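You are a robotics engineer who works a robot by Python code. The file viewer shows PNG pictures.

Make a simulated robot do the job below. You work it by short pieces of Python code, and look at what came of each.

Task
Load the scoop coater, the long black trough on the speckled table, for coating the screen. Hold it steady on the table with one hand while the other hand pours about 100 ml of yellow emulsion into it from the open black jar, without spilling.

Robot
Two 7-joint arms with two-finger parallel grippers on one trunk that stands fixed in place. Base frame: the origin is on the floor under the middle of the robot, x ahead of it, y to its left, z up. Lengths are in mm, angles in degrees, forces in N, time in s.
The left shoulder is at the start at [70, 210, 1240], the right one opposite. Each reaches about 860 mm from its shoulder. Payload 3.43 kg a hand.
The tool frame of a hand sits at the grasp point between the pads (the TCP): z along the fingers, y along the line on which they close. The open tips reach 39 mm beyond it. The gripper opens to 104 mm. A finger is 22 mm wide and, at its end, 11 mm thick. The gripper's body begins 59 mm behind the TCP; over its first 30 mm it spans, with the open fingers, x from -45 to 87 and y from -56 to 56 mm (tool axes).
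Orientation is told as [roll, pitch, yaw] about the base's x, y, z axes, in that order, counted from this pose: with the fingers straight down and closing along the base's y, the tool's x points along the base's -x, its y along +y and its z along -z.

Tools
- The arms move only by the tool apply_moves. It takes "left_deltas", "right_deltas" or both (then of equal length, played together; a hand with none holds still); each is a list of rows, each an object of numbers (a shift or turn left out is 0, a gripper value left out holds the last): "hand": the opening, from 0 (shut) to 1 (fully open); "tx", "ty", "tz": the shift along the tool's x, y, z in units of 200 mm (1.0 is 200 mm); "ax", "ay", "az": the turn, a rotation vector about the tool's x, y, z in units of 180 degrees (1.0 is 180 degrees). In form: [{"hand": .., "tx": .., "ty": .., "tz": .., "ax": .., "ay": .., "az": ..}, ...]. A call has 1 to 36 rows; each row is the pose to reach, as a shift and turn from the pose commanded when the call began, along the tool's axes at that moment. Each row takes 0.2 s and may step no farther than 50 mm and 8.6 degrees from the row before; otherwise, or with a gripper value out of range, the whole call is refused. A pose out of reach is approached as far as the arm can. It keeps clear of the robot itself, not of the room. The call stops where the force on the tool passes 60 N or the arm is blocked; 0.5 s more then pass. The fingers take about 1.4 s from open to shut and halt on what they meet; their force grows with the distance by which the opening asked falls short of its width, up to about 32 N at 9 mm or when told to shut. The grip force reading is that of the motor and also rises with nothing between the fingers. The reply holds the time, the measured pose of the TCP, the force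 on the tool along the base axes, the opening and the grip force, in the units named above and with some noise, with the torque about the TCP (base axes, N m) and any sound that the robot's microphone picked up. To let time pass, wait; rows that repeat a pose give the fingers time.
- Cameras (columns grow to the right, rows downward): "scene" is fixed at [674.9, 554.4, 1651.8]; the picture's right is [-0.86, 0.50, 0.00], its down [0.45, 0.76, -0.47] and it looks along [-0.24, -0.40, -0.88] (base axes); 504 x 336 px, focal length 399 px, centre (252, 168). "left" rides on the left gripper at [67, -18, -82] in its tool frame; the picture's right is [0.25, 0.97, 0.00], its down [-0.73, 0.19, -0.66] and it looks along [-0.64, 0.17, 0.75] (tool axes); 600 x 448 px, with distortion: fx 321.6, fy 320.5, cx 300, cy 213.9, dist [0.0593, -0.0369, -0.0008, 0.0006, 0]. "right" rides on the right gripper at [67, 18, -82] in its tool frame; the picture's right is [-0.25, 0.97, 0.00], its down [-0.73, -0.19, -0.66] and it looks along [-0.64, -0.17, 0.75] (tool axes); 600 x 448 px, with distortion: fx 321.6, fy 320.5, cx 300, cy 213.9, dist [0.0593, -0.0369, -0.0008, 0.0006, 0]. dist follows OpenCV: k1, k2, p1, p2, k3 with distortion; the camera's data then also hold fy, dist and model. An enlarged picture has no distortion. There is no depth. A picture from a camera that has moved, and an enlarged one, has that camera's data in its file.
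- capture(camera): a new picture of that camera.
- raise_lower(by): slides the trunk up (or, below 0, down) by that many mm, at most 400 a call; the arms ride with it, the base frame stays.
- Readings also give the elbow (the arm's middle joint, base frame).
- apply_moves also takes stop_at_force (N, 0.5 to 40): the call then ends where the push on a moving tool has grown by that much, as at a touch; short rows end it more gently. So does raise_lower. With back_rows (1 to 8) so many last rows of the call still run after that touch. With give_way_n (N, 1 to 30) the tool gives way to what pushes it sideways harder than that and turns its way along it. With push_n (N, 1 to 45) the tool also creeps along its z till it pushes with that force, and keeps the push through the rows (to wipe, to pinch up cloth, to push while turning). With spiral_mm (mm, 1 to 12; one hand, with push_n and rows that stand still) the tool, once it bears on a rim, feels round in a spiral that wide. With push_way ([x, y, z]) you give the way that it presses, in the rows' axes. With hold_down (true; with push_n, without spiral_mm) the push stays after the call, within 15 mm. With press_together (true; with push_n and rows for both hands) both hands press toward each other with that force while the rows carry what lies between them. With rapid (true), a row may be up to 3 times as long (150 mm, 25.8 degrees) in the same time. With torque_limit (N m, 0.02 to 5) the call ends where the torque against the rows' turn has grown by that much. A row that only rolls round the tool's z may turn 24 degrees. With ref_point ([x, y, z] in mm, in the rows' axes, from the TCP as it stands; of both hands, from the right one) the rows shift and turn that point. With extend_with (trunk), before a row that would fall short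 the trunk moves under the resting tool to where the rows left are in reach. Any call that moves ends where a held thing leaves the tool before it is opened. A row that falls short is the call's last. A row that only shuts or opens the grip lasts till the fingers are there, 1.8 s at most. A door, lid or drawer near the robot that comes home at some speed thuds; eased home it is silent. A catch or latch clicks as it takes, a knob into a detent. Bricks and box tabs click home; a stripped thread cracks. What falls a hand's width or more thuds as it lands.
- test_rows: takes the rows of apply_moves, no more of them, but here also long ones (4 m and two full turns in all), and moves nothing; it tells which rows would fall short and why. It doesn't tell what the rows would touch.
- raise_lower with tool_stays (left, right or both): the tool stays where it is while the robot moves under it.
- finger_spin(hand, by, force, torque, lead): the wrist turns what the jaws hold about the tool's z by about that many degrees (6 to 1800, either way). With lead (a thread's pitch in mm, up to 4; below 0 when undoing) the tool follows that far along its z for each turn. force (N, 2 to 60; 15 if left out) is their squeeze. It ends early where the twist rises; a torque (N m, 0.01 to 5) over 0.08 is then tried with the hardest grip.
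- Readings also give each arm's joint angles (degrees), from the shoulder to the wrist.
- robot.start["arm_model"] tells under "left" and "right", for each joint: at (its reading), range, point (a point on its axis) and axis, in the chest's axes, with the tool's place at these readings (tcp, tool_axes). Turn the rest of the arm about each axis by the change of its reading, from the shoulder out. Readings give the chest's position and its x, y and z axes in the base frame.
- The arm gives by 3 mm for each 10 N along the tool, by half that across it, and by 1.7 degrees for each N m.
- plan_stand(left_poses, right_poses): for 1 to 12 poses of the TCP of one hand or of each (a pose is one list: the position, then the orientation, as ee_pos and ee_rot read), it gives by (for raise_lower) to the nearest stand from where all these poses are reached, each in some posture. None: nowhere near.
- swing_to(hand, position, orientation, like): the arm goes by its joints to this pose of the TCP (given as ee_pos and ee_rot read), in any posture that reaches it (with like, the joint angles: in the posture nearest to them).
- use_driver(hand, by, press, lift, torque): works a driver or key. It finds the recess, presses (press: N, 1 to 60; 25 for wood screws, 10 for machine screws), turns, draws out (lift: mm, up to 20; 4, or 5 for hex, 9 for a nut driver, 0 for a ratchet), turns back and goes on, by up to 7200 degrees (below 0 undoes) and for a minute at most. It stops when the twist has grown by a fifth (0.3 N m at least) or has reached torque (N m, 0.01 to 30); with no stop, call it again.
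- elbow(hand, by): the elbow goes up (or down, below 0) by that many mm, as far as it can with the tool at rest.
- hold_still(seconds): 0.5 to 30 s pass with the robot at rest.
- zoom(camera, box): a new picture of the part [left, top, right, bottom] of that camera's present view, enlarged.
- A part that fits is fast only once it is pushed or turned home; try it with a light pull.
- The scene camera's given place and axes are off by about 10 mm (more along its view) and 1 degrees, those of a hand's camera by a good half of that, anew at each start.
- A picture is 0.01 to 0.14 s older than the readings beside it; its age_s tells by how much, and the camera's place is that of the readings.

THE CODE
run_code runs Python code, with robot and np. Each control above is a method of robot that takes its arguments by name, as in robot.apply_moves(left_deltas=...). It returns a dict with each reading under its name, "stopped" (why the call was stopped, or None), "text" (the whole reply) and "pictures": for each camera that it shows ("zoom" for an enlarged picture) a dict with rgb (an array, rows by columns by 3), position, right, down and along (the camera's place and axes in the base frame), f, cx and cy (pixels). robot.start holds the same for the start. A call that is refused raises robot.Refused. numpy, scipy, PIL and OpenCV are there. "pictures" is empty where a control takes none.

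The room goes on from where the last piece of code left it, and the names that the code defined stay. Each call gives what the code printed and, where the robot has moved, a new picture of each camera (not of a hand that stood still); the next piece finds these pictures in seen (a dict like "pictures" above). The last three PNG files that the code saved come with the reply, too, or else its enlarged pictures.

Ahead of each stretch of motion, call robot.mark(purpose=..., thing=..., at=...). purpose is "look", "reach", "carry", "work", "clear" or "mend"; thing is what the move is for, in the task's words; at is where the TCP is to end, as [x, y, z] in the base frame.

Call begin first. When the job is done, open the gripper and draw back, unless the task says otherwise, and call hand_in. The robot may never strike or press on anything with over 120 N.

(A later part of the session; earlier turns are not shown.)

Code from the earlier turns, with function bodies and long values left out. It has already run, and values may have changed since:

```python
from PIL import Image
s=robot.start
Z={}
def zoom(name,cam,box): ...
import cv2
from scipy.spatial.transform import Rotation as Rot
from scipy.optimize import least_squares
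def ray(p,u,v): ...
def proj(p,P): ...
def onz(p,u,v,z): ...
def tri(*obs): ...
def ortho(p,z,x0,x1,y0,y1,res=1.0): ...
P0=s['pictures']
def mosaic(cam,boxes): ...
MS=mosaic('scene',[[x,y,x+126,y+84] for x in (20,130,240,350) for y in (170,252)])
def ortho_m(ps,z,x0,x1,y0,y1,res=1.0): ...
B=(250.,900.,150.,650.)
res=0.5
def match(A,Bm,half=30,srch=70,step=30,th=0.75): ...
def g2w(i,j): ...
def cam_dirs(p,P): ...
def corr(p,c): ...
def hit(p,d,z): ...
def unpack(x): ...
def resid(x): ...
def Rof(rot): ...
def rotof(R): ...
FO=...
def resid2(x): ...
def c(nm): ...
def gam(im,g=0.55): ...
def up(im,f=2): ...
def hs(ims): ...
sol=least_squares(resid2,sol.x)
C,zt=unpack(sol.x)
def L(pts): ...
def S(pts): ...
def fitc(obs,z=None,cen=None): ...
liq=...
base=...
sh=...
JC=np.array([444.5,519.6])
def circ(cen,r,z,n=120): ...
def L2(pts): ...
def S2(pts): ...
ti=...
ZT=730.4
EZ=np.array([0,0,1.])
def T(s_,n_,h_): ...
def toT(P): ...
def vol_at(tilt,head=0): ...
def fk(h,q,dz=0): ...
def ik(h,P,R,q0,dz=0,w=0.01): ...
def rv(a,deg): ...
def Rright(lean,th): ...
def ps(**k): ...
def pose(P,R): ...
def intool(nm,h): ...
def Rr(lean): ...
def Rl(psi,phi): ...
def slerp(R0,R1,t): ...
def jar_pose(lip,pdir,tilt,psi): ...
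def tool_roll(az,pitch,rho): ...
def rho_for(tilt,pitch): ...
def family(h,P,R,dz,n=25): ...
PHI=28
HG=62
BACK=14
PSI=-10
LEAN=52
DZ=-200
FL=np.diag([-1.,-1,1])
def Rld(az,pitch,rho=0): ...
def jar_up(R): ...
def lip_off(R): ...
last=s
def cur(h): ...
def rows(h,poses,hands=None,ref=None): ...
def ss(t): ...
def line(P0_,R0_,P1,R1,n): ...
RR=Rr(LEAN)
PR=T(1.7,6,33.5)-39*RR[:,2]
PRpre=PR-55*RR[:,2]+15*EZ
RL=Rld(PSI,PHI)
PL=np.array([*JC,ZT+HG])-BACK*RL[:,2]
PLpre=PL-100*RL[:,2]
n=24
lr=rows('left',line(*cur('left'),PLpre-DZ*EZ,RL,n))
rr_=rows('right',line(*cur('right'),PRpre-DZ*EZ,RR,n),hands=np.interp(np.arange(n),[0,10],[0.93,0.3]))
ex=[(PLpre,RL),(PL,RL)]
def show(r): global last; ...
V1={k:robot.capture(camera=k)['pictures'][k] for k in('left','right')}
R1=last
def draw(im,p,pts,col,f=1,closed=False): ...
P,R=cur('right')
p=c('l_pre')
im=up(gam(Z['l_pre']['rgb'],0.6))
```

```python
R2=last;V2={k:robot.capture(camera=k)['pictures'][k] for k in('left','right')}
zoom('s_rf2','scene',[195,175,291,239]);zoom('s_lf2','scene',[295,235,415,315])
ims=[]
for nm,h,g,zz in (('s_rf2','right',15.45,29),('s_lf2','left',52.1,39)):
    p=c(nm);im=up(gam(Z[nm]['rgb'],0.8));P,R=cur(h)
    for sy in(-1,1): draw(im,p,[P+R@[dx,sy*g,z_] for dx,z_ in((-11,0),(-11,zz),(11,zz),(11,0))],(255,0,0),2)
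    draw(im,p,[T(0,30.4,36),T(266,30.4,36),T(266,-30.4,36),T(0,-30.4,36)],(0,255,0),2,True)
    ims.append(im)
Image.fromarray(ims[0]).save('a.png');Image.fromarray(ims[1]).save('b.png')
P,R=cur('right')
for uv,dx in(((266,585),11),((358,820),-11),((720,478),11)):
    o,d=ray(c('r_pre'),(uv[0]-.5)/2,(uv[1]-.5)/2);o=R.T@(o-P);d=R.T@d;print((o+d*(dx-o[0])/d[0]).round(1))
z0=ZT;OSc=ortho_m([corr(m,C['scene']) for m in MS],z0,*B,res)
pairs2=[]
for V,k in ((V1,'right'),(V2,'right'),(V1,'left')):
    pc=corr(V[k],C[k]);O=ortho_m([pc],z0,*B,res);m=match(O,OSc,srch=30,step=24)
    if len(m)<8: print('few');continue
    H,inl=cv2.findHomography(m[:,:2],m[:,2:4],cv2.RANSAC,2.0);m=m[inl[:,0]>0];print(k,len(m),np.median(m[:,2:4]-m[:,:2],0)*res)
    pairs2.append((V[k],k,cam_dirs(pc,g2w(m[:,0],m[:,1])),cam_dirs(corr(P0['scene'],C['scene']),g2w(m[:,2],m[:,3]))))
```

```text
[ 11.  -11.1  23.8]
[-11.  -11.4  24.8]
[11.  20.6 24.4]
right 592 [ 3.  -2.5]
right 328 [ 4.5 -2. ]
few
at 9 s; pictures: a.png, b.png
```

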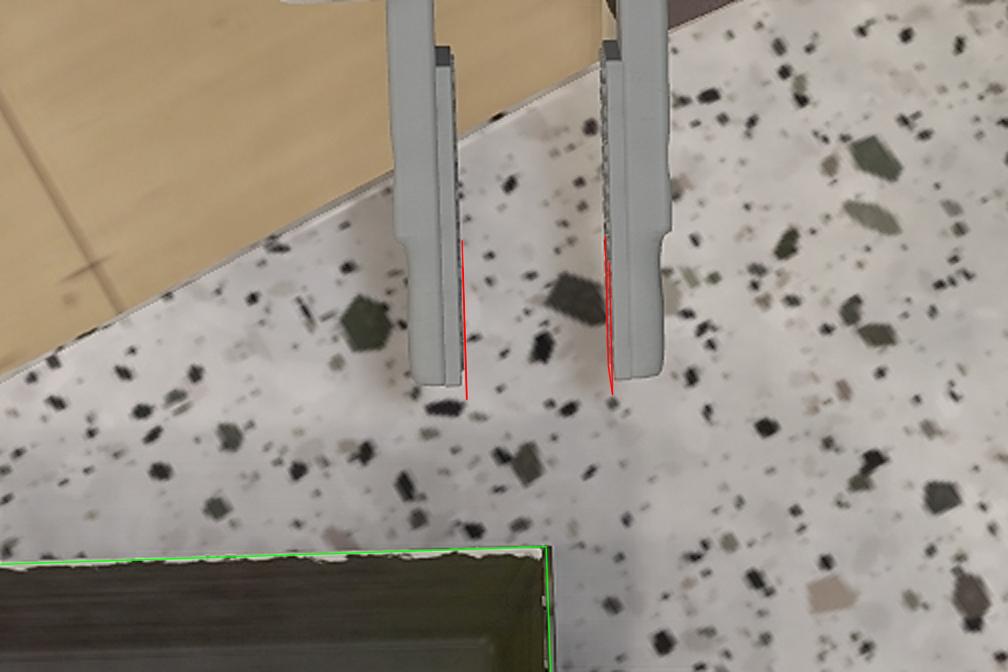

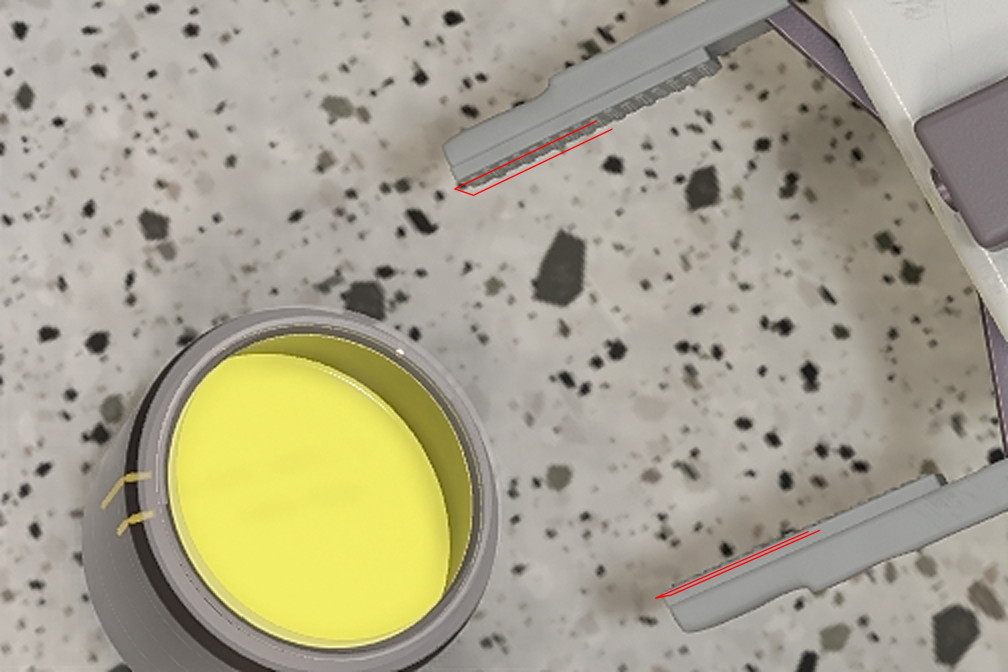

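```python
for rd,V in((s,P0),(R1,V1),(R2,V2)):
    for h in('left','right'):
        R=Rof(rd[h+'_ee_rot']);print(h,(R.T@(V[h]['position']-rd[h+'_ee_pos'])).round(1),(R.T@V[h]['along']).round(4),(V[h]['position']-rd[h+'_ee_pos']-R@[67,18 if h=='right' else -18,-82]).round(1))
print(Z['r_pre']['position'],V2['right']['position'],seen['right']['position'],Z['r_f1']['position'])
print(robot.capture(camera='right').keys())
print(toT(cur('right')[0]),toT(PRpre))
```

```text
left [ 65.6 -17.4 -82.9] [-0.6372  0.1667  0.7524] [1.4 0.6 0.9]
right [ 66.3  15.1 -81.2] [-0.6365 -0.1652  0.7534] [ 0.7 -2.9 -0.8]
left [ 65.8 -17.  -81.5] [-0.6376  0.1679  0.7518] [1.2 0.8 0.9]
right [ 66.2  19.4 -83.5] [-0.6359 -0.1674  0.7534] [ 0.5 -2.2  0.3]
left [ 66.4 -16.7 -81.6] [-0.6354  0.1664  0.754 ] [0.8 1.1 0.4]
right [ 65.6  19.8 -81.3] [-0.6353 -0.1656  0.7544] [ 1.5 -1.2 -1.5]
[502.  224.2 941.6] [502.  224.2 941.6] [502.  224.2 941.6] [ 309.9   48.2 1168.3]
dict_keys(['stopped', 'text', 'taken', 'pictures'])
[  1.41392654 -71.0505511  109.5       ] [  1.7        -68.07301084 106.37217868]
at 9 s; pictures: none, as the robot has not moved
```

```python
MNT={'left':np.array([67,-18,-82.]),'right':np.array([67,18,-82.])}
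def tcp_cam(V,rd,h): R=Rof(rd[h+'_ee_rot']);return V[h]['position']-R@MNT[h],R
FO2=[(nm,cam,tcp_cam(P0,s,h),(dx,dy+np.sign(dy)*0.6,39),uv) for nm,cam,h,(dx,dy),uv in FO]
def resid3(x):
    r=[resid(x[:19])*0.7];C,zt=unpack(x);tz=x[19]
    extra=[('r_pre','right',tcp_cam(V2,R2,'right'),(11,-16,tz),(133,292)),('r_pre','right',tcp_cam(V2,R2,'right'),(11,16,tz),(360,239)),
           ('s_rf2','scene',tcp_cam(V2,R2,'right'),(-11,16,tz),(231,192.5)),('s_rf2','scene',tcp_cam(V2,R2,'right'),(-11,-16,tz),(307.5,189.5)),
           ('s_lf2','scene',tcp_cam(V2,R2,'left'),(11,-52.7,39),(228,92.5)),('s_lf2','scene',tcp_cam(V2,R2,'left'),(11,52.7,39),(331,298))]
    for nm,cam,(P,R),d,uv in FO2+extra:
        r.append((proj(corr(Z[nm],C[cam]),P+R@np.array(d))-uv)/(2. if cam=='scene' else 5.))
    for V,k,da,db in pairs2:
        r.append(((hit(corr(V,C[k]),da,zt)-hit(corr(P0['scene'],C['scene']),db,zt))[:,:2]).ravel()*0.3)
    return np.concatenate(r)
sol3=least_squares(resid3,np.r_[sol.x,24.]);C,zt=unpack(sol3.x);print({k:v.round(2) for k,v in C.items()},zt,sol3.x[19],np.std(sol3.fun[-1800:])/.3)
cs=[tri((c('s_tr'),461,194),(c('l_tr'),415,151),(c('r_tr'),515,79),(c('r_pre'),248,82)),tri((c('s_tr'),458,104),(c('l_tr'),302,76),(c('r_pre'),287,328)),
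tri((c('s_tr'),37,208),(c('l_tr'),187,406),(c('r_tr'),247,408)),tri((c('s_tr'),46,116),(c('r_tr'),178,396))]
for q in cs: print(q,toT(q[0]).round(1))
def recal(obs,a,b): return [((c(a) if o[0]['position'][2]<1300 else c(b)),o[1],o[2]) for o in obs]
for n_,o in (('liq',liq),('base',base),('sh',sh)): print(n_,fitc(recal(o,'l_jar','s_jar')))
print('top',fitc(recal(ti,'l_j2','s_j2')))
```

```text
{'scene': array([ -2.84,  -5.33, -15.62,  -0.5 ,   1.21,  -0.14]), 'left': array([-2.15, -2.31,  9.23,  0.88, -0.2 ,  0.4 ]), 'right': array([-3.05, -0.04,  3.76,  0.67,  0.14, -0.12])} 729.5283617140271 30.09815782667557 0.4891059304038751
(array([543.5, 344.1, 765.7]), [0.5, 0.6, 0.8, 0.6]) [ 1.3 30.4 35.3]
(array([514.6, 290.6, 766.1]), [0.6, 0.6, 0.6]) [  1.1 -30.4  35.7]
(array([778.5, 216.5, 765. ]), [0.5, 0.5, 0.3]) [268.7  28.9  34.6]
(array([749.6, 163.4, 766.5]), [0.2, 0.2]) [268.3 -31.6  36.1]
liq (array([445.7, 520.3, 776.3,  43.8]), np.float64(0.37))
base (array([446.1, 520.2, 733.4,  45. ]), np.float64(0.37))
sh (array([446. , 520.2, 818.2,  45.6]), np.float64(0.35))
top (array([445.3, 520.1, 843.1,  37.1]), np.float64(0.25))
at 9 s; pictures: none, as the robot has not moved
```

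```python
for dy in(-52.7,52.7):
  for dx in(-11,11):
    P,R=tcp_cam(V2,R2,'left');print(dx,dy,proj(c('s_lf2'),P+R@[dx,dy,39]).round(1))
extra=[('r_pre','right',tcp_cam(V2,R2,'right'),(11,-16,None),(133,292)),('r_pre','right',tcp_cam(V2,R2,'right'),(11,16,None),(360,239)),
       ('s_rf2','scene',tcp_cam(V2,R2,'right'),(11,16,None),(231,192.5)),('s_rf2','scene',tcp_cam(V2,R2,'right'),(11,-16,None),(307.5,189.5)),
       ('s_lf2','scene',tcp_cam(V2,R2,'left'),(-11,-52.7,39),(228,92.5)),('s_lf2','scene',tcp_cam(V2,R2,'left'),(-11,52.7,39),(331,298))]
def resid3(x):
    r=[resid(x[:19])*0.7];C,zt=unpack(x);tz=x[19]
    for V,k,da,db in pairs2:
        r.append(((hit(corr(V,C[k]),da,zt)-hit(corr(P0['scene'],C['scene']),db,zt))[:,:2]).ravel()*0.3)
    for nm,cam,(P,R),d,uv in FO2+extra:
        r.append((proj(corr(Z[nm],C[cam]),P+R@np.array([d[0],d[1],d[2] or tz]))-uv)/(2. if cam=='scene' else 5.))
    return np.concatenate(r)
sol3=least_squares(resid3,np.r_[sol.x,24.]);C,zt=unpack(sol3.x);print({k:v.round(2) for k,v in C.items()},zt,sol3.x[19],np.std(sol3.fun[-1800:-34])/.3,sol3.fun[-34:].round(1))
cs=[tri((c('s_tr'),461,194),(c('l_tr'),415,151),(c('r_tr'),515,79),(c('r_pre'),248,82)),tri((c('s_tr'),458,104),(c('l_tr'),302,76),(c('r_pre'),287,328)),
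tri((c('s_tr'),37,208),(c('l_tr'),187,406),(c('r_tr'),247,408)),tri((c('s_tr'),46,116),(c('r_tr'),178,396))]
for q in cs: print(q,toT(q[0]).round(1))
for n_,o in (('liq',liq),('base',base),('sh',sh)): print(n_,fitc(recal(o,'l_jar','s_jar')))
print('top',fitc(recal(ti,'l_j2','s_j2')))
```

```text
-11 -52.7 [227.9  93.3]
11 -52.7 [237.   96.4]
-11 52.7 [330.1 298.8]
11 52.7 [337.3 297.3]
{'scene': array([ -3.28,  -4.22, -14.94,  -0.45,   1.22,  -0.14]), 'left': array([-2.21, -2.34,  9.64,  0.89, -0.21,  0.4 ]), 'right': array([-3.02,  0.16,  4.14,  0.69,  0.15, -0.13])} 729.4062708773945 25.34256667209169 0.46098403089091783 [-0.5  2.2 -0.6 -0.3  0.2  1.1  1.3 -0.3  0.8  0.3  0.6 -0.9 -0.9  0.
 -1.1 -0.9 -1.4  0.5 -0.7 -0.3  0.6 -0.5  0.8 -0.4 -0.1 -0.1 -0.2 -0.3
 -0.8 -0.1  0.3  0.2 -0.   0.4]
(array([543.5, 344.1, 765.5]), [0.5, 0.6, 0.7, 0.4]) [ 1.3 30.4 35.1]
(array([514.6, 290.6, 765.9]), [0.6, 0.7, 0.7]) [  1.1 -30.4  35.5]
(array([778.4, 216.6, 764.9]), [0.5, 0.5, 0.3]) [268.6  28.9  34.5]
(array([749.5, 163.5, 766.3]), [0.2, 0.2]) [268.2 -31.5  35.9]
liq (array([445.9, 520.1, 776.2,  43.7]), np.float64(0.38))
base (array([446.3, 520. , 733.4,  45. ]), np.float64(0.38))
sh (array([446.2, 520.1, 817.9,  45.5]), np.float64(0.34))
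top (array([445.5, 520.1, 842.8,  37.1]), np.float64(0.26))
at 9 s; pictures: none, as the robot has not moved
```

```python
ZT=729.5;JC=np.array([446.0,520.1])
N0=np.array([529.05,317.35,ZT]);F0=np.array([763.95,190.05,ZT]);U=(F0-N0)/np.linalg.norm(F0-N0);NN=np.cross(EZ,U)
BIAS={'left':np.array([1.1,0.8,0.7]),'right':np.array([0.9,-2.1,-0.7])}
def cur(h): return np.array(last[h+'_ee_pos'],float)+BIAS[h],Rof(last[h+'_ee_rot'])
RR=Rr(LEAN);PR=T(1.9,5,33)-22*RR[:,2]
RL=Rld(PSI,PHI);PL=np.array([*JC,ZT+HG])-BACK*RL[:,2]
n=10
robot.mark(purpose='reach',thing='end plate of the scoop coater (right hand) and open black jar (left hand)',at=[float(v) for v in PR])
show(robot.apply_moves(left_deltas=rows('left',line(*cur('left'),PL,RL,n)),right_deltas=rows('right',line(*cur('right'),PR,RR,n))))
print(RL.T@(cur('left')[0]-PL),toT(cur('right')[0])-toT(PR))
zoom('s_a','scene',[195,195,291,259]);zoom('s_b','scene',[280,250,400,330]);zoom('r_a','right',[200,60,440,240])
```

```text
time_s: 11.4
left_ee_pos: [431.4, 522.0, 796.2]
left_ee_rot: [0.2, -62.1, -10.1]
left_contact_force: [-0.1, 0.3, -0.7]
left_ft_torque: [0.0, 0.01, 0.01]
left_finger_gap: 104.2
left_grasp_force: 0.1
left_joint angles: [59.2, 105.1, -98.1, 113.1, 9.9, 1.1, 81.5]
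left_elbow: [10.3, 561.0, 1068.7]
right_ee_pos: [525.3, 308.9, 774.4]
right_ee_rot: [-0.1, 52.0, -118.4]
right_contact_force: [0.6, -0.1, -0.1]
right_ft_torque: [-0.02, 0.02, 0.02]
right_finger_gap: 30.9
right_grasp_force: 0.1
right_joint angles: [82.9, -11.7, -100.9, 74.7, -28.4, -22.2, -77.5]
right_elbow: [409.8, -109.0, 994.6]
left joints allow a turn about the tool's z of: [250.0, -90.0]
right joints allow a turn about the tool's z of: [150.0, -120.0]
trunk travel left (down, up): [-535.0, 405.0]
chest position: [3.0, 3.8, 1039.8]
chest axes: [[1.0, 0.0, -0.0029], [0.0, 1.0, -0.0032], [0.0029, 0.0032, 1.0]]
[ 1.69377445  0.31473053 -0.68782056] [ 0.62099236  1.70281768 -2.34455246]
at 11 s; pictures: scene, right, left, 082_zoom.png, 083_zoom.png, 084_zoom.png
```

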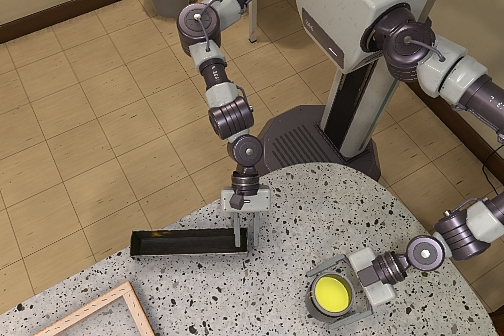

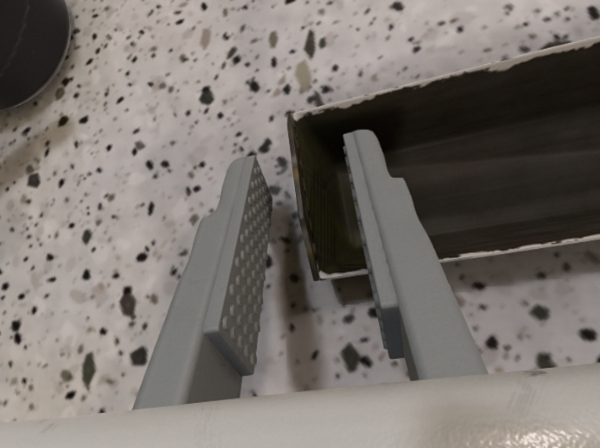

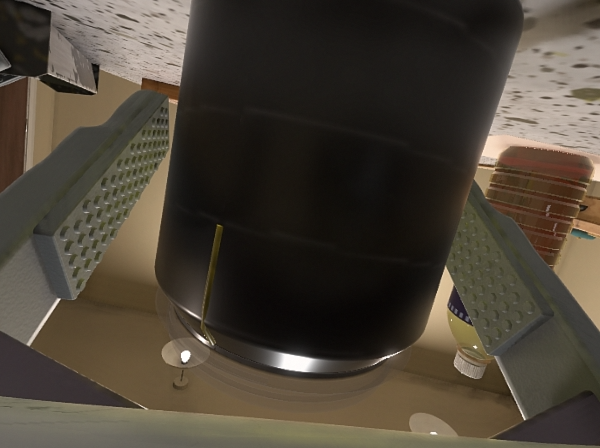

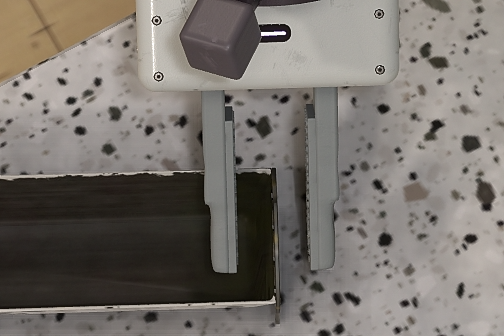

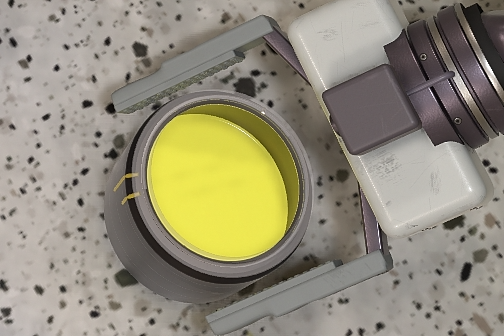

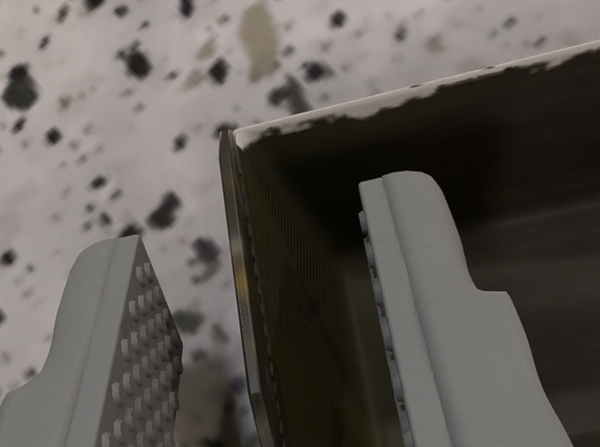

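```python
robot.mark(purpose='work',thing='hold the scoop coater steady on the table',at=[float(v) for v in PR])
show(robot.apply_moves(right_deltas=[{'hand':h} for h in (0.22,0.14,0.08,0.03,0.0,0.0)]));tare=last
robot.mark(purpose='reach',thing='open black jar',at=[float(v) for v in PL])
show(robot.apply_moves(left_deltas=[{'hand':h} for h in (0.93,0.86,0.78,0.7,0.7)]))
zoom('s_a','scene',[120,195,280,280]);zoom('s_b','scene',[280,250,400,330]);zoom('r_a','right',[260,20,600,290])
```

```text
time_s: 19.1
left_ee_pos: [431.3, 522.2, 796.2]
left_ee_rot: [0.2, -62.1, -10.2]
left_contact_force: [0.1, -0.3, 0.1]
left_mean force: [-0.02, -0.04, 0.04]
left_ft_torque: [0.03, 0.01, -0.02]
left_finger_gap: 104.2
left_grasp_force: 0.2
left_joint angles: [59.2, 105.1, -98.1, 113.1, 9.9, 1.0, 81.5]
left_elbow: [10.3, 561.0, 1068.7]
right_ee_pos: [525.0, 308.9, 774.3]
right_ee_rot: [0.2, 52.0, -118.5]
right_contact_force: [-0.2, 0.2, -0.2]
right_mean force: [-0.26, -0.01, -0.04]
right_ft_torque: [-0.12, -0.17, -0.05]
right_finger_gap: 7.5
right_grasp_force: 13.7
right_joint angles: [83.0, -11.8, -100.9, 74.8, -28.6, -22.7, -77.2]
right_elbow: [409.8, -109.0, 994.6]
right joints allow a turn about the tool's z of: [150.0, -120.0]
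trunk travel left (down, up): [-535.0, 405.0]
chest position: [2.9, 3.8, 1039.8]
chest axes: [[1.0, 0.0, -0.0028], [0.0, 1.0, -0.0032], [0.0028, 0.0032, 1.0]]
time_s: 20.9
left_ee_pos: [431.3, 522.4, 795.9]
left_ee_rot: [-0.4, -62.3, -9.6]
left_contact_force: [0.7, 1.7, 1.8]
left_mean force: [0.28, -0.08, -0.02]
left_ft_torque: [0.03, 0.04, 0.0]
left_finger_gap: 89.4
left_grasp_force: 30.5
left_joint angles: [59.2, 105.1, -98.5, 112.9, 10.6, 1.3, 81.7]
left_elbow: [10.3, 561.0, 1068.7]
right_ee_pos: [525.1, 309.0, 774.2]
right_ee_rot: [0.3, 52.0, -118.5]
right_contact_force: [-0.3, -0.4, 0.2]
right_mean force: [-0.35, -0.06, -0.14]
right_ft_torque: [-0.14, -0.1, -0.08]
right_finger_gap: 7.5
right_grasp_force: 13.9
right_joint angles: [83.0, -11.8, -100.9, 74.8, -28.7, -22.7, -77.2]
right_elbow: [408.1, -108.1, 989.1]
left joints allow a turn about the tool's z of: [250.0, -90.0]
trunk travel left (down, up): [-535.0, 405.0]
chest position: [3.0, 3.9, 1039.8]
chest axes: [[1.0, 0.0, -0.0028], [0.0, 1.0, -0.0033], [0.0028, 0.0033, 1.0]]
at 21 s; pictures: scene, right, left, 088_zoom.png, 089_zoom.png, 090_zoom.png
```

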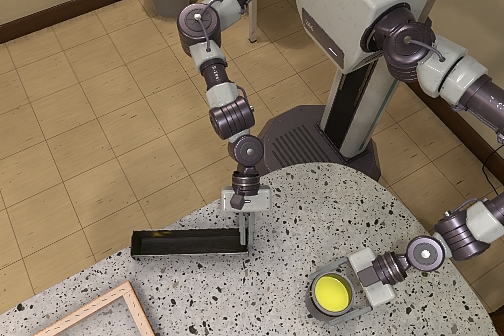

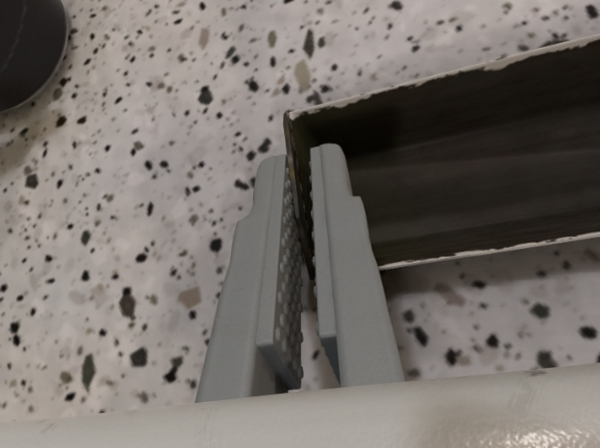

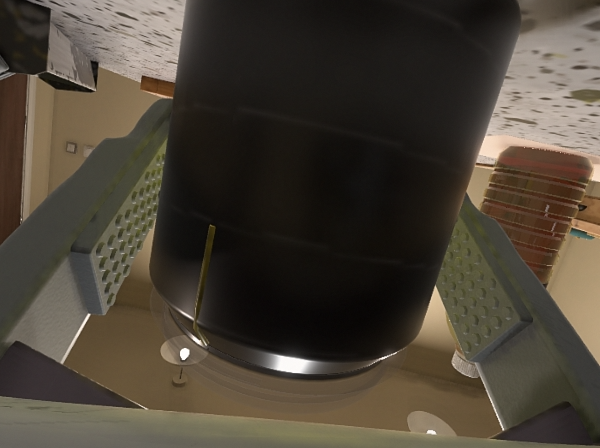

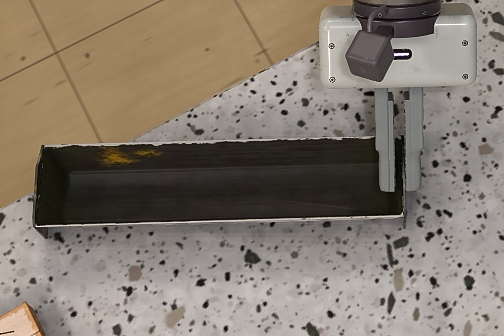

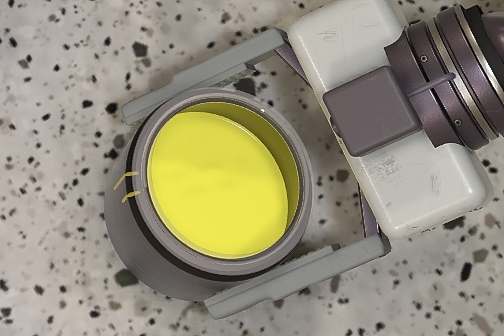

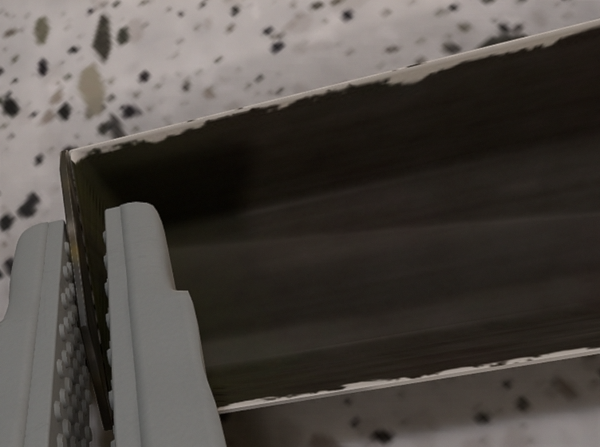

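```python
R3=last;V3={k:robot.capture(camera=k)['pictures'][k] for k in('left','right')}
def drawT(im,p,f):
    draw(im,p,[T(0,30.4,36.2),T(130,30.4,36.2),T(267.2,30.4,36.2),T(267.2,-30.4,36.2),T(130,-30.4,36.2),T(0,-30.4,36.2)],(255,0,0),f,True)
    draw(im,p,[T(-1,30.8,0),T(-1,-23.4,0)],(0,255,0),f)
p=c('s_a');im=up(gam(Z['s_a']['rgb'],0.7),3);drawT(im,p,3);Image.fromarray(im[300:850]).save('a.png')
zoom('l_t','left',[0,0,140,105]);p=c('l_t');im=up(gam(Z['l_t']['rgb'],0.6),1);drawT(im,p,1)
p=c('r_a');im2=up(gam(Z['r_a']['rgb'],0.6),1);drawT(im2,p,1);Image.fromarray(hs([im,im2])).save('b.png')
zoom('l_g','left',[130,200,470,440]);p=c('l_g');im=up(gam(Z['l_g']['rgb'],0.7),2)
for r_,h_ in((45.4,88.5),(38.5,112.5)): draw(im,p,circ(JC,r_,ZT+h_),(255,0,0),2)
p=c('s_b');im2=up(gam(Z['s_b']['rgb'],0.8),2)
for r_,h_ in((45.4,88.5),(36.7,112.5),(43.7,46.7)): draw(im2,p,circ(JC,r_,ZT+h_),(255,0,0),2)
Image.fromarray(hs([im,im2[:,150:750]])).save('c.png')
```

```text
at 21 s; pictures: a.png, b.png, c.png
```

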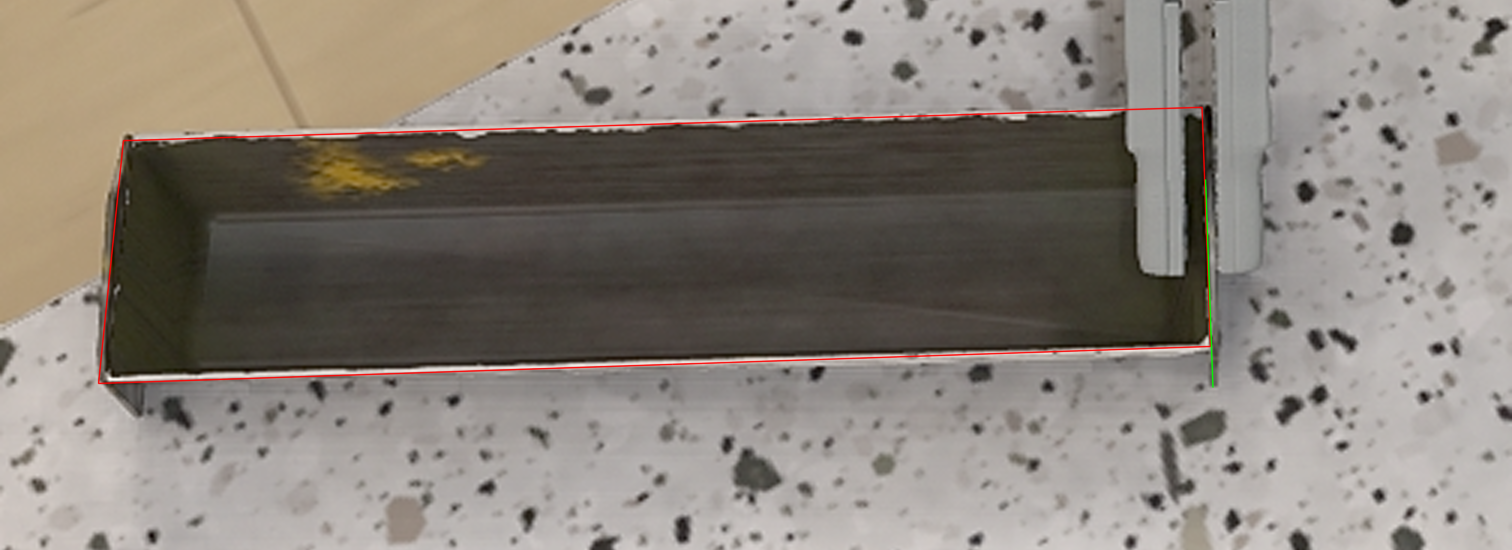

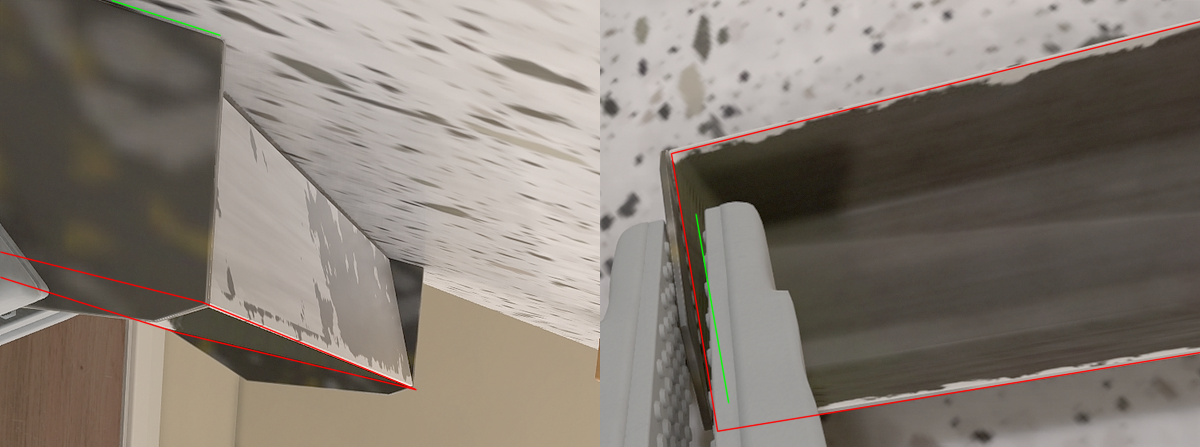

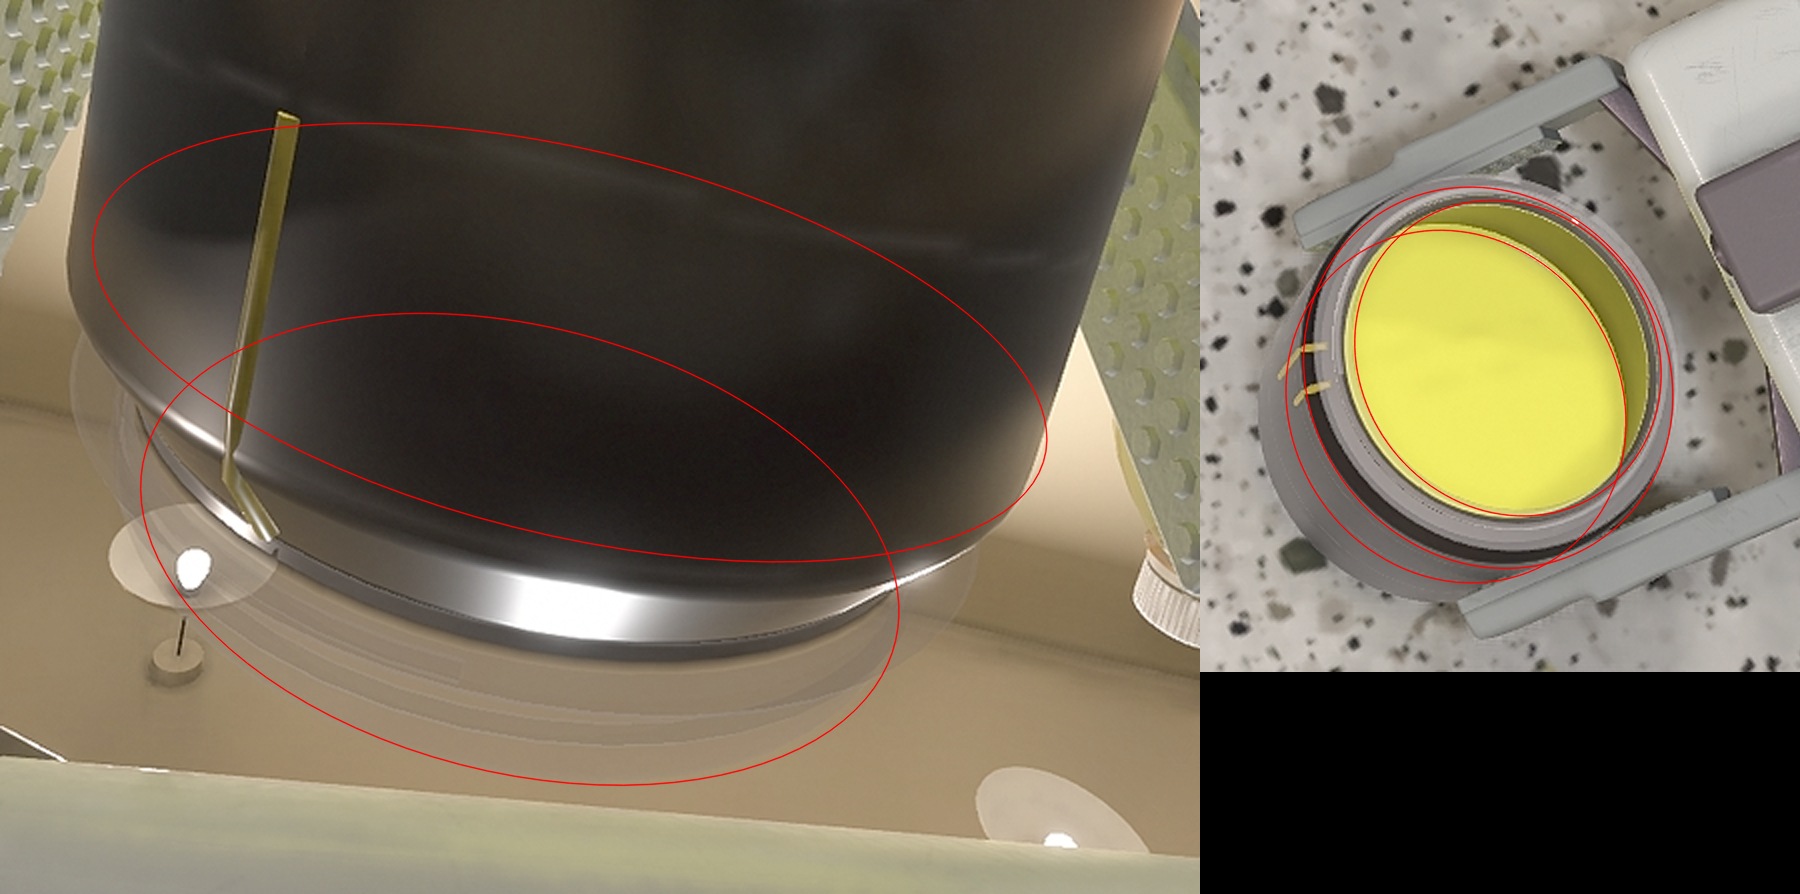

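```python
PG,RG=cur('left');JB0=np.array([446.0,519.5,ZT])
JBt=RG.T@(JB0-PG);UPt=RG.T@EZ;print(JBt,UPt)
HJ=111.5;AZ=-45
def tilt_of(R): return float(np.degrees(np.arccos(np.clip((R@UPt)[2],-1,1))))
def lip_off(R):
    u=R@UPt;dn=-(EZ-u*u[2]);dn=dn/np.linalg.norm(dn) if np.linalg.norm(dn)>0.03 else -R[:,1]
    return R@JBt+HJ*u+38*dn
from scipy.optimize import brentq
RUP=rv(EZ,AZ-PSI)@RG
def Rtilt(t):
    if t<0.5: return RUP
    rho=brentq(lambda r:tilt_of(RUP@rv([0,0,1],r))-t,0,140);return RUP@rv([0,0,1],rho)
from scipy.interpolate import PchipInterpolator as PC
lipn=PC([0,20,40,55,60,90],[58,38,17,6,5,5]);liph=PC([0,20,40,55,62,72,80,90],[146,129,104,84,76,67,62,58])
def pour_pose(t):
    R=Rtilt(t);return T(np.interp(t,[0,55],[155,140]),float(lipn(t)),float(liph(t)))-lip_off(R),R
e1=np.cross(UPt,[0,1,0]);e1/=np.linalg.norm(e1);e2=np.cross(UPt,e1);aa=np.linspace(0,2*np.pi,48)
jar_pts=np.array([JBt+h*UPt+np.interp(h,[0,88,100,101,112],[45.5,45.5,44,39.5,39])*(np.cos(a)*e1+np.sin(a)*e2) for h in np.linspace(0,HJ,24) for a in aa])
def box(x,y,z,n=7): return np.array(np.meshgrid(np.linspace(*x,n),np.linspace(*y,n),np.linspace(*z,n))).reshape(3,-1).T
hand_pts=np.vstack([box((-13,13),(-60,-45),(-59,38)),box((-13,13),(45,60),(-59,38)),box((-45,87),(-56,56),(-115,-59)),box((-55,55),(-55,55),(-260,-115))])
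Pr,Rr_=cur('right');rh=np.vstack([box((-13,13),(-19,19),(-59,25)),box((-45,87),(-56,56),(-115,-59)),box((-55,55),(-55,55),(-260,-115))])@Rr_.T+Pr
from scipy.spatial import cKDTree
kd=cKDTree(rh)
def clear(P,R):
    W=np.vstack([jar_pts,hand_pts])@R.T+P;q=toT(W)
    d=np.linalg.norm(np.maximum(0,np.abs(q-[133.5,0,18])-[135,31,18.5]),axis=1)
    return q[:,2].min().round(1),d.min().round(1),kd.query(W)[0].min().round(1)
for t in (0,10,20,30,40,50,55,60,65,70,75,80):
    P,R=pour_pose(t);u=R@UPt;print(t,toT(P).round(),np.degrees(np.arctan2(u[1],u[0])).round(),clear(P,R))
P1,R1_=pour_pose(0);n=18
carry=[]
for k in range(1,n+1):
    a=ss((k-2)/(n-2));p=PG+(P1-PG)*a;p[2]=PG[2]+(P1[2]-PG[2])*ss(k/7);carry.append((p,slerp(RG,R1_,a)))
print(np.array([clear(*q) for q in carry]).T)
print(robot.test_rows(left_deltas=rows('left',carry+[pour_pose(t) for t in range(5,85,5)]))['text'])
```

```text
[52.88976328 -1.0756443  43.61852736] [-0.88539363 -0.00324518 -0.46483072]
0 [153. 100. 101.] 99.0 (np.float64(34.4), np.float64(17.9), np.float64(62.6))
10 [155.  97. 102.] -138.0 (np.float64(27.3), np.float64(24.2), np.float64(64.3))
20 [157.  93. 101.] -140.0 (np.float64(21.7), np.float64(18.1), np.float64(52.6))
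30 [159.  85.  99.] -143.0 (np.float64(16.9), np.float64(11.6), np.float64(43.0))
40 [160.  77.  97.] -146.0 (np.float64(13.8), np.float64(5.3), np.float64(35.4))
50 [161.  68.  95.] -149.0 (np.float64(13.1), np.float64(0.0), np.float64(33.9))
55 [162.  65.  94.] -151.0 (np.float64(13.9), np.float64(0.0), np.float64(36.5))
60 [163.  62.  94.] -153.0 (np.float64(15.9), np.float64(0.0), np.float64(37.7))
65 [164.  60.  94.] -155.0 (np.float64(19.1), np.float64(0.0), np.float64(39.2))
70 [165.  58.  95.] -157.0 (np.float64(23.1), np.float64(2.7), np.float64(38.0))
75 [166.  55.  97.] -159.0 (np.float64(25.3), np.float64(5.2), np.float64(34.8))
80 [166.  51.  99.] -161.0 (np.float64(27.6), np.float64(7.0), np.float64(32.4))
[[  1.9   6.8  13.5  20.8  27.6  32.5  34.4  34.4  34.4  34.4  34.4  34.4
   34.4  34.4  34.4  34.4  34.4  34.4]
 [140.9 141.9 140.2 133.2 121.5 105.5  85.7  65.3  49.1  39.8  35.7  31.8
   28.   24.7  22.   19.8  18.4  17.9]
 [134.3 135.3 133.7 127.  114.5 100.1  82.3  65.8  56.7  52.8  50.2  53.8
   51.1  52.4  54.2  57.   60.9  62.6]]
every row is in reach
at 21 s; pictures: scene
```

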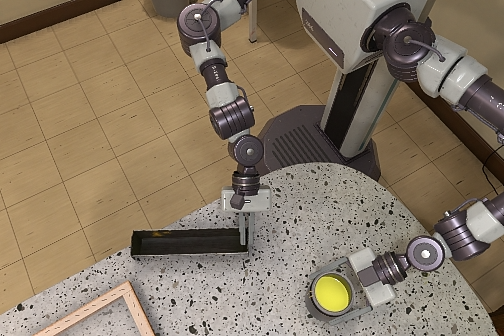

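```python
liph=PC([0,20,40,55,62,72,80,90],[150,136,114,96,87,75,67,62]);lipn=PC([0,20,40,55,60,90],[62,41,19,7,6,6])
for t in (0,10,20,30,40,50,55,60,65,70,75,80):
    P,R=pour_pose(t);print(t,toT(P).round(),[float(v) for v in clear(P,R)])
P1,R1_=pour_pose(0);n=18
carry=[]
for k in range(1,n+1):
    a=ss((k-2)/(n-2));p=PG+(P1-PG)*a;p[2]=PG[2]+(P1[2]-PG[2])*ss(k/6);carry.append((p,slerp(RG,R1_,a)))
print(np.array([clear(*q) for q in carry]).min(0))
print(robot.test_rows(left_deltas=rows('left',carry+[pour_pose(t) for t in range(5,85,5)]))['text'])
```

```text
0 [153. 104. 105.] [38.4, 22.0, 67.0]
10 [155. 101. 107.] [32.8, 28.6, 68.5]
20 [157.  96. 108.] [28.7, 25.7, 56.5]
30 [159.  88. 108.] [25.4, 19.1, 45.3]
40 [160.  79. 107.] [23.8, 14.1, 38.8]
50 [161.  69. 106.] [24.8, 8.6, 31.8]
55 [162.  66. 106.] [25.9, 6.4, 33.1]
60 [163.  63. 105.] [27.3, 4.2, 36.0]
65 [164.  61. 104.] [29.4, 2.0, 37.7]
70 [165.  59. 104.] [31.8, 3.7, 38.5]
75 [166.  56. 103.] [32.1, 6.7, 37.2]
80 [166.  52. 104.] [32.6, 9.0, 33.8]
[ 2.8 22.  52.6]
every row is in reach
at 21 s; pictures: scene
```

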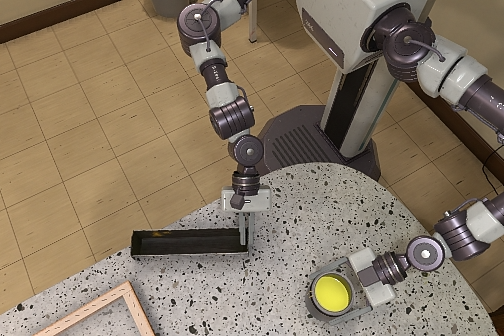

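```python
def Rt2(t,az,dp):
    R0=rv(EZ,az-PSI)@RG;R0=R0@rv([0,1,0],-dp)
    rho=brentq(lambda r:tilt_of(R0@rv([0,0,1],r))-t,0,140);return R0@rv([0,0,1],rho)
for az in(-45,-38):
  for dp in(0,7,14):
    o=[]
    for t in(55,62,66,72,78):
        R=Rt2(t,az,dp);P=T(150,6,float(liph(t)))-lip_off(R);o.append([float(v) for v in clear(P,R)[1:]])
    u=R@UPt;print(az,dp,np.degrees(np.arcsin(-R[2,2])).round(),np.degrees(np.arctan2(u[1],u[0])).round(),o)
```

```text
-45 0 28.0 -160.0 [[6.3, 31.5], [3.6, 37.4], [1.7, 38.9], [5.0, 37.4], [8.1, 34.9]]
-45 7 21.0 -160.0 [[3.8, 35.7], [2.4, 39.6], [1.3, 39.3], [0.0, 38.8], [2.8, 35.5]]
-45 14 14.0 -161.0 [[1.4, 38.4], [1.2, 41.5], [0.5, 42.9], [0.0, 40.8], [0.0, 37.4]]
-38 0 28.0 -153.0 [[7.0, 19.5], [4.1, 24.8], [4.0, 27.5], [8.0, 26.2], [11.5, 24.3]]
-38 7 21.0 -153.0 [[5.7, 22.4], [3.9, 27.7], [2.5, 28.3], [2.9, 27.6], [6.9, 24.3]]
-38 14 14.0 -154.0 [[4.1, 28.2], [3.3, 31.2], [2.3, 31.9], [0.9, 29.9], [1.8, 26.1]]
at 21 s; pictures: none, as the robot has not moved
```

```python
AZ=-41;RUP=rv(EZ,AZ-PSI)@RG
liph=PC([0,20,40,55,62,72,80,90],[152,137,115,98,90,78,69,63])
hand_pts=np.vstack([box((-13,13),(-60,-45),(-59,12)),box((-11,11),(-56.5,-45),(0,37)),box((-13,13),(45,60),(-59,38)),box((-45,87),(-56,56),(-115,-59)),box((-55,55),(-55,55),(-260,-115))])
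def pour_pose(t):
    R=Rtilt(t);return T(np.interp(t,[0,55],[170,150]),float(lipn(t)),float(liph(t)))-lip_off(R),R
cl=np.array([clear(*pour_pose(t)) for t in range(0,85,5)]);print(cl.min(0),toT(pour_pose(0)[0]),toT(pour_pose(70)[0]))
P1,R1_=pour_pose(0);n=18
carry=[]
for k in range(1,n+1):
    a=ss((k-2)/(n-2));p=PG+(P1-PG)*a;p[2]=PG[2]+(P1[2]-PG[2])*ss(k/6);carry.append((p,slerp(RG,R1_,a)))
cc=np.array([clear(*q) for q in carry]).min(0);print(cc)
tr=robot.test_rows(left_deltas=rows('left',carry+[pour_pose(t) for t in range(5,85,5)]))['text'];print(tr)
if cl.min(0)[1]>7 and cc[1]>15 and cc[2]>25 and 'every row' in tr:
    robot.mark(purpose='carry',thing='open black jar, to the side of the scoop coater',at=[float(v) for v in P1])
    show(robot.apply_moves(left_deltas=rows('left',carry)))
    show(robot.hold_still(seconds=2));W0=last
```

```text
[24.8  9.3 24.5] [164.80203323 103.3994449  107.47668303] [171.53179764  60.13912585 106.83951227]
[ 3.  23.  50.2]
every row is in reach
time_s: 25.0
left_ee_pos: [722.5, 325.9, 836.0]
left_ee_rot: [-0.9, -62.0, -40.3]
left_contact_force: [0.7, 0.6, -2.9]
left_ft_torque: [0.01, 0.06, 0.03]
left_finger_gap: 89.4
left_grasp_force: 30.4
left_joint angles: [77.9, 53.4, -81.6, 66.3, -29.2, 22.1, 70.1]
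left_elbow: [302.4, 478.9, 997.2]
right_ee_pos: [525.3, 309.0, 774.2]
right_ee_rot: [0.3, 52.0, -118.5]
right_contact_force: [-0.6, -0.6, 0.4]
right_ft_torque: [-0.12, -0.19, -0.05]
right_finger_gap: 7.5
right_grasp_force: 14.0
right_joint angles: [83.0, -11.9, -100.9, 75.1, -28.7, -23.1, -77.1]
right_elbow: [407.2, -106.8, 995.7]
left joints allow a turn about the tool's z of: [280.0, -200.0]
trunk travel left (down, up): [-535.0, 405.0]
chest position: [4.8, 2.5, 1040.3]
chest axes: [[1.0, 0.0, -0.005], [0.0, 1.0, -0.0028], [0.005, 0.0028, 1.0]]
time_s: 27.0
left_ee_pos: [723.5, 326.7, 835.2]
left_ee_rot: [-0.9, -62.0, -40.2]
left_contact_force: [-0.3, -0.4, -2.9]
left_mean force: [-0.02, 0.08, -3.14]
left_ft_torque: [-0.01, 0.04, -0.03]
left_finger_gap: 89.4
left_grasp_force: 30.7
left_joint angles: [77.9, 53.4, -81.6, 66.2, -29.2, 22.1, 70.0]
left_elbow: [302.4, 478.9, 997.2]
right_ee_pos: [525.3, 309.0, 774.2]
right_ee_rot: [0.3, 52.0, -118.5]
right_contact_force: [1.7, -0.9, -0.2]
right_mean force: [0.09, -0.26, -0.22]
right_ft_torque: [-0.1, -0.14, -0.1]
right_finger_gap: 7.5
right_grasp_force: 13.6
right_joint angles: [83.0, -11.9, -100.9, 75.1, -28.7, -23.1, -77.1]
right_elbow: [407.2, -106.8, 995.7]
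trunk travel left (down, up): [-535.0, 405.0]
chest position: [4.7, 2.5, 1040.3]
chest axes: [[1.0, 0.0, -0.005], [0.0, 1.0, -0.0028], [0.005, 0.0028, 1.0]]
at 27 s; pictures: scene, left
```

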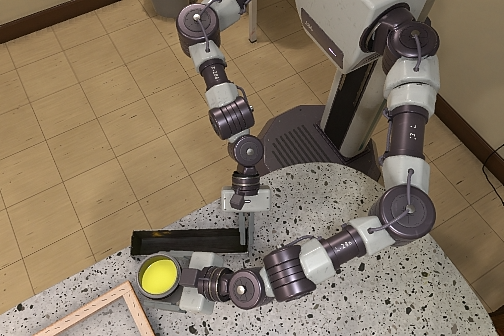

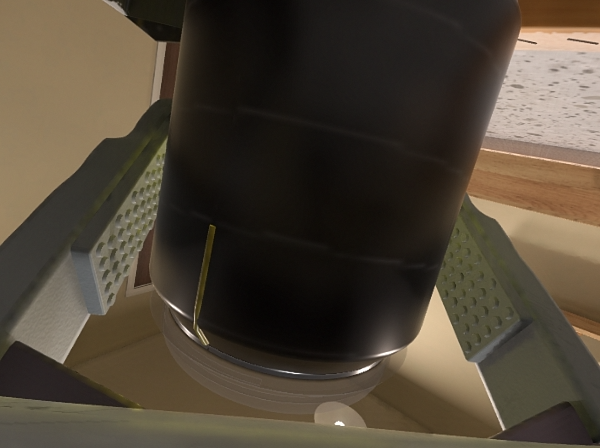

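```python
CMD=cur('left')
def tilt_to(ts):
    global CMD
    ps_=[pour_pose(t) for t in ts];r=robot.apply_moves(left_deltas=rows('left',ps_,ref=CMD));CMD=ps_[-1];brief(r)
def brief(r):
    global last
    last=r;P,R=cur('left')
    print('t',r['time_s'],'stop',r['stopped'],'tilt',round(tilt_of(R),1),'lip',toT(P+lip_off(R)).round(1),'FL',r.get('left_mean force',r['left_contact_force']),'FR',r.get('right_mean force',r['right_contact_force']),'gaps',r['left_finger_gap'],r['right_finger_gap'],r['right_ee_pos'],[l for l in r['text'].split('\n') if 'sound' in l or 'heard' in l])
def look():
    zoom('s_p','scene',[120,215,260,308]);zoom('l_p','left',[0,130,360,400]);zoom('r_p','right',[260,20,600,290])
    P,R=cur('left');rimp=np.array([JBt+HJ*UPt+38*(np.cos(a)*e1+np.sin(a)*e2) for a in aa])@R.T+P
    im=up(gam(Z['s_p']['rgb'],0.8),2);draw(im,c('s_p'),rimp,(255,0,0),2)
    lp=P+lip_off(R);draw(im,c('s_p'),[lp,[lp[0],lp[1],ZT+2]],(0,0,255),2)
    Image.fromarray(im).save('a.png');Image.fromarray(hs([gam(Z['l_p']['rgb'],0.8),gam(Z['r_p']['rgb'],0.8)])).save('b.png')
robot.mark(purpose='work',thing='pour yellow emulsion from the jar into the scoop coater',at=[float(v) for v in pour_pose(70)[0]])
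tilt_to(56*ss(np.arange(1,17)/16))
look()
```

```text
t 30.4 stop None tilt 55.8 lip [149.3   7.6  97.5] FL [-0.1, 0.2, -2.9] FR [1.1, -0.4, 0.1] gaps 89.4 7.5 [525.2, 309.0, 774.2] []
at 31 s; pictures: scene, left, a.png, b.png
```

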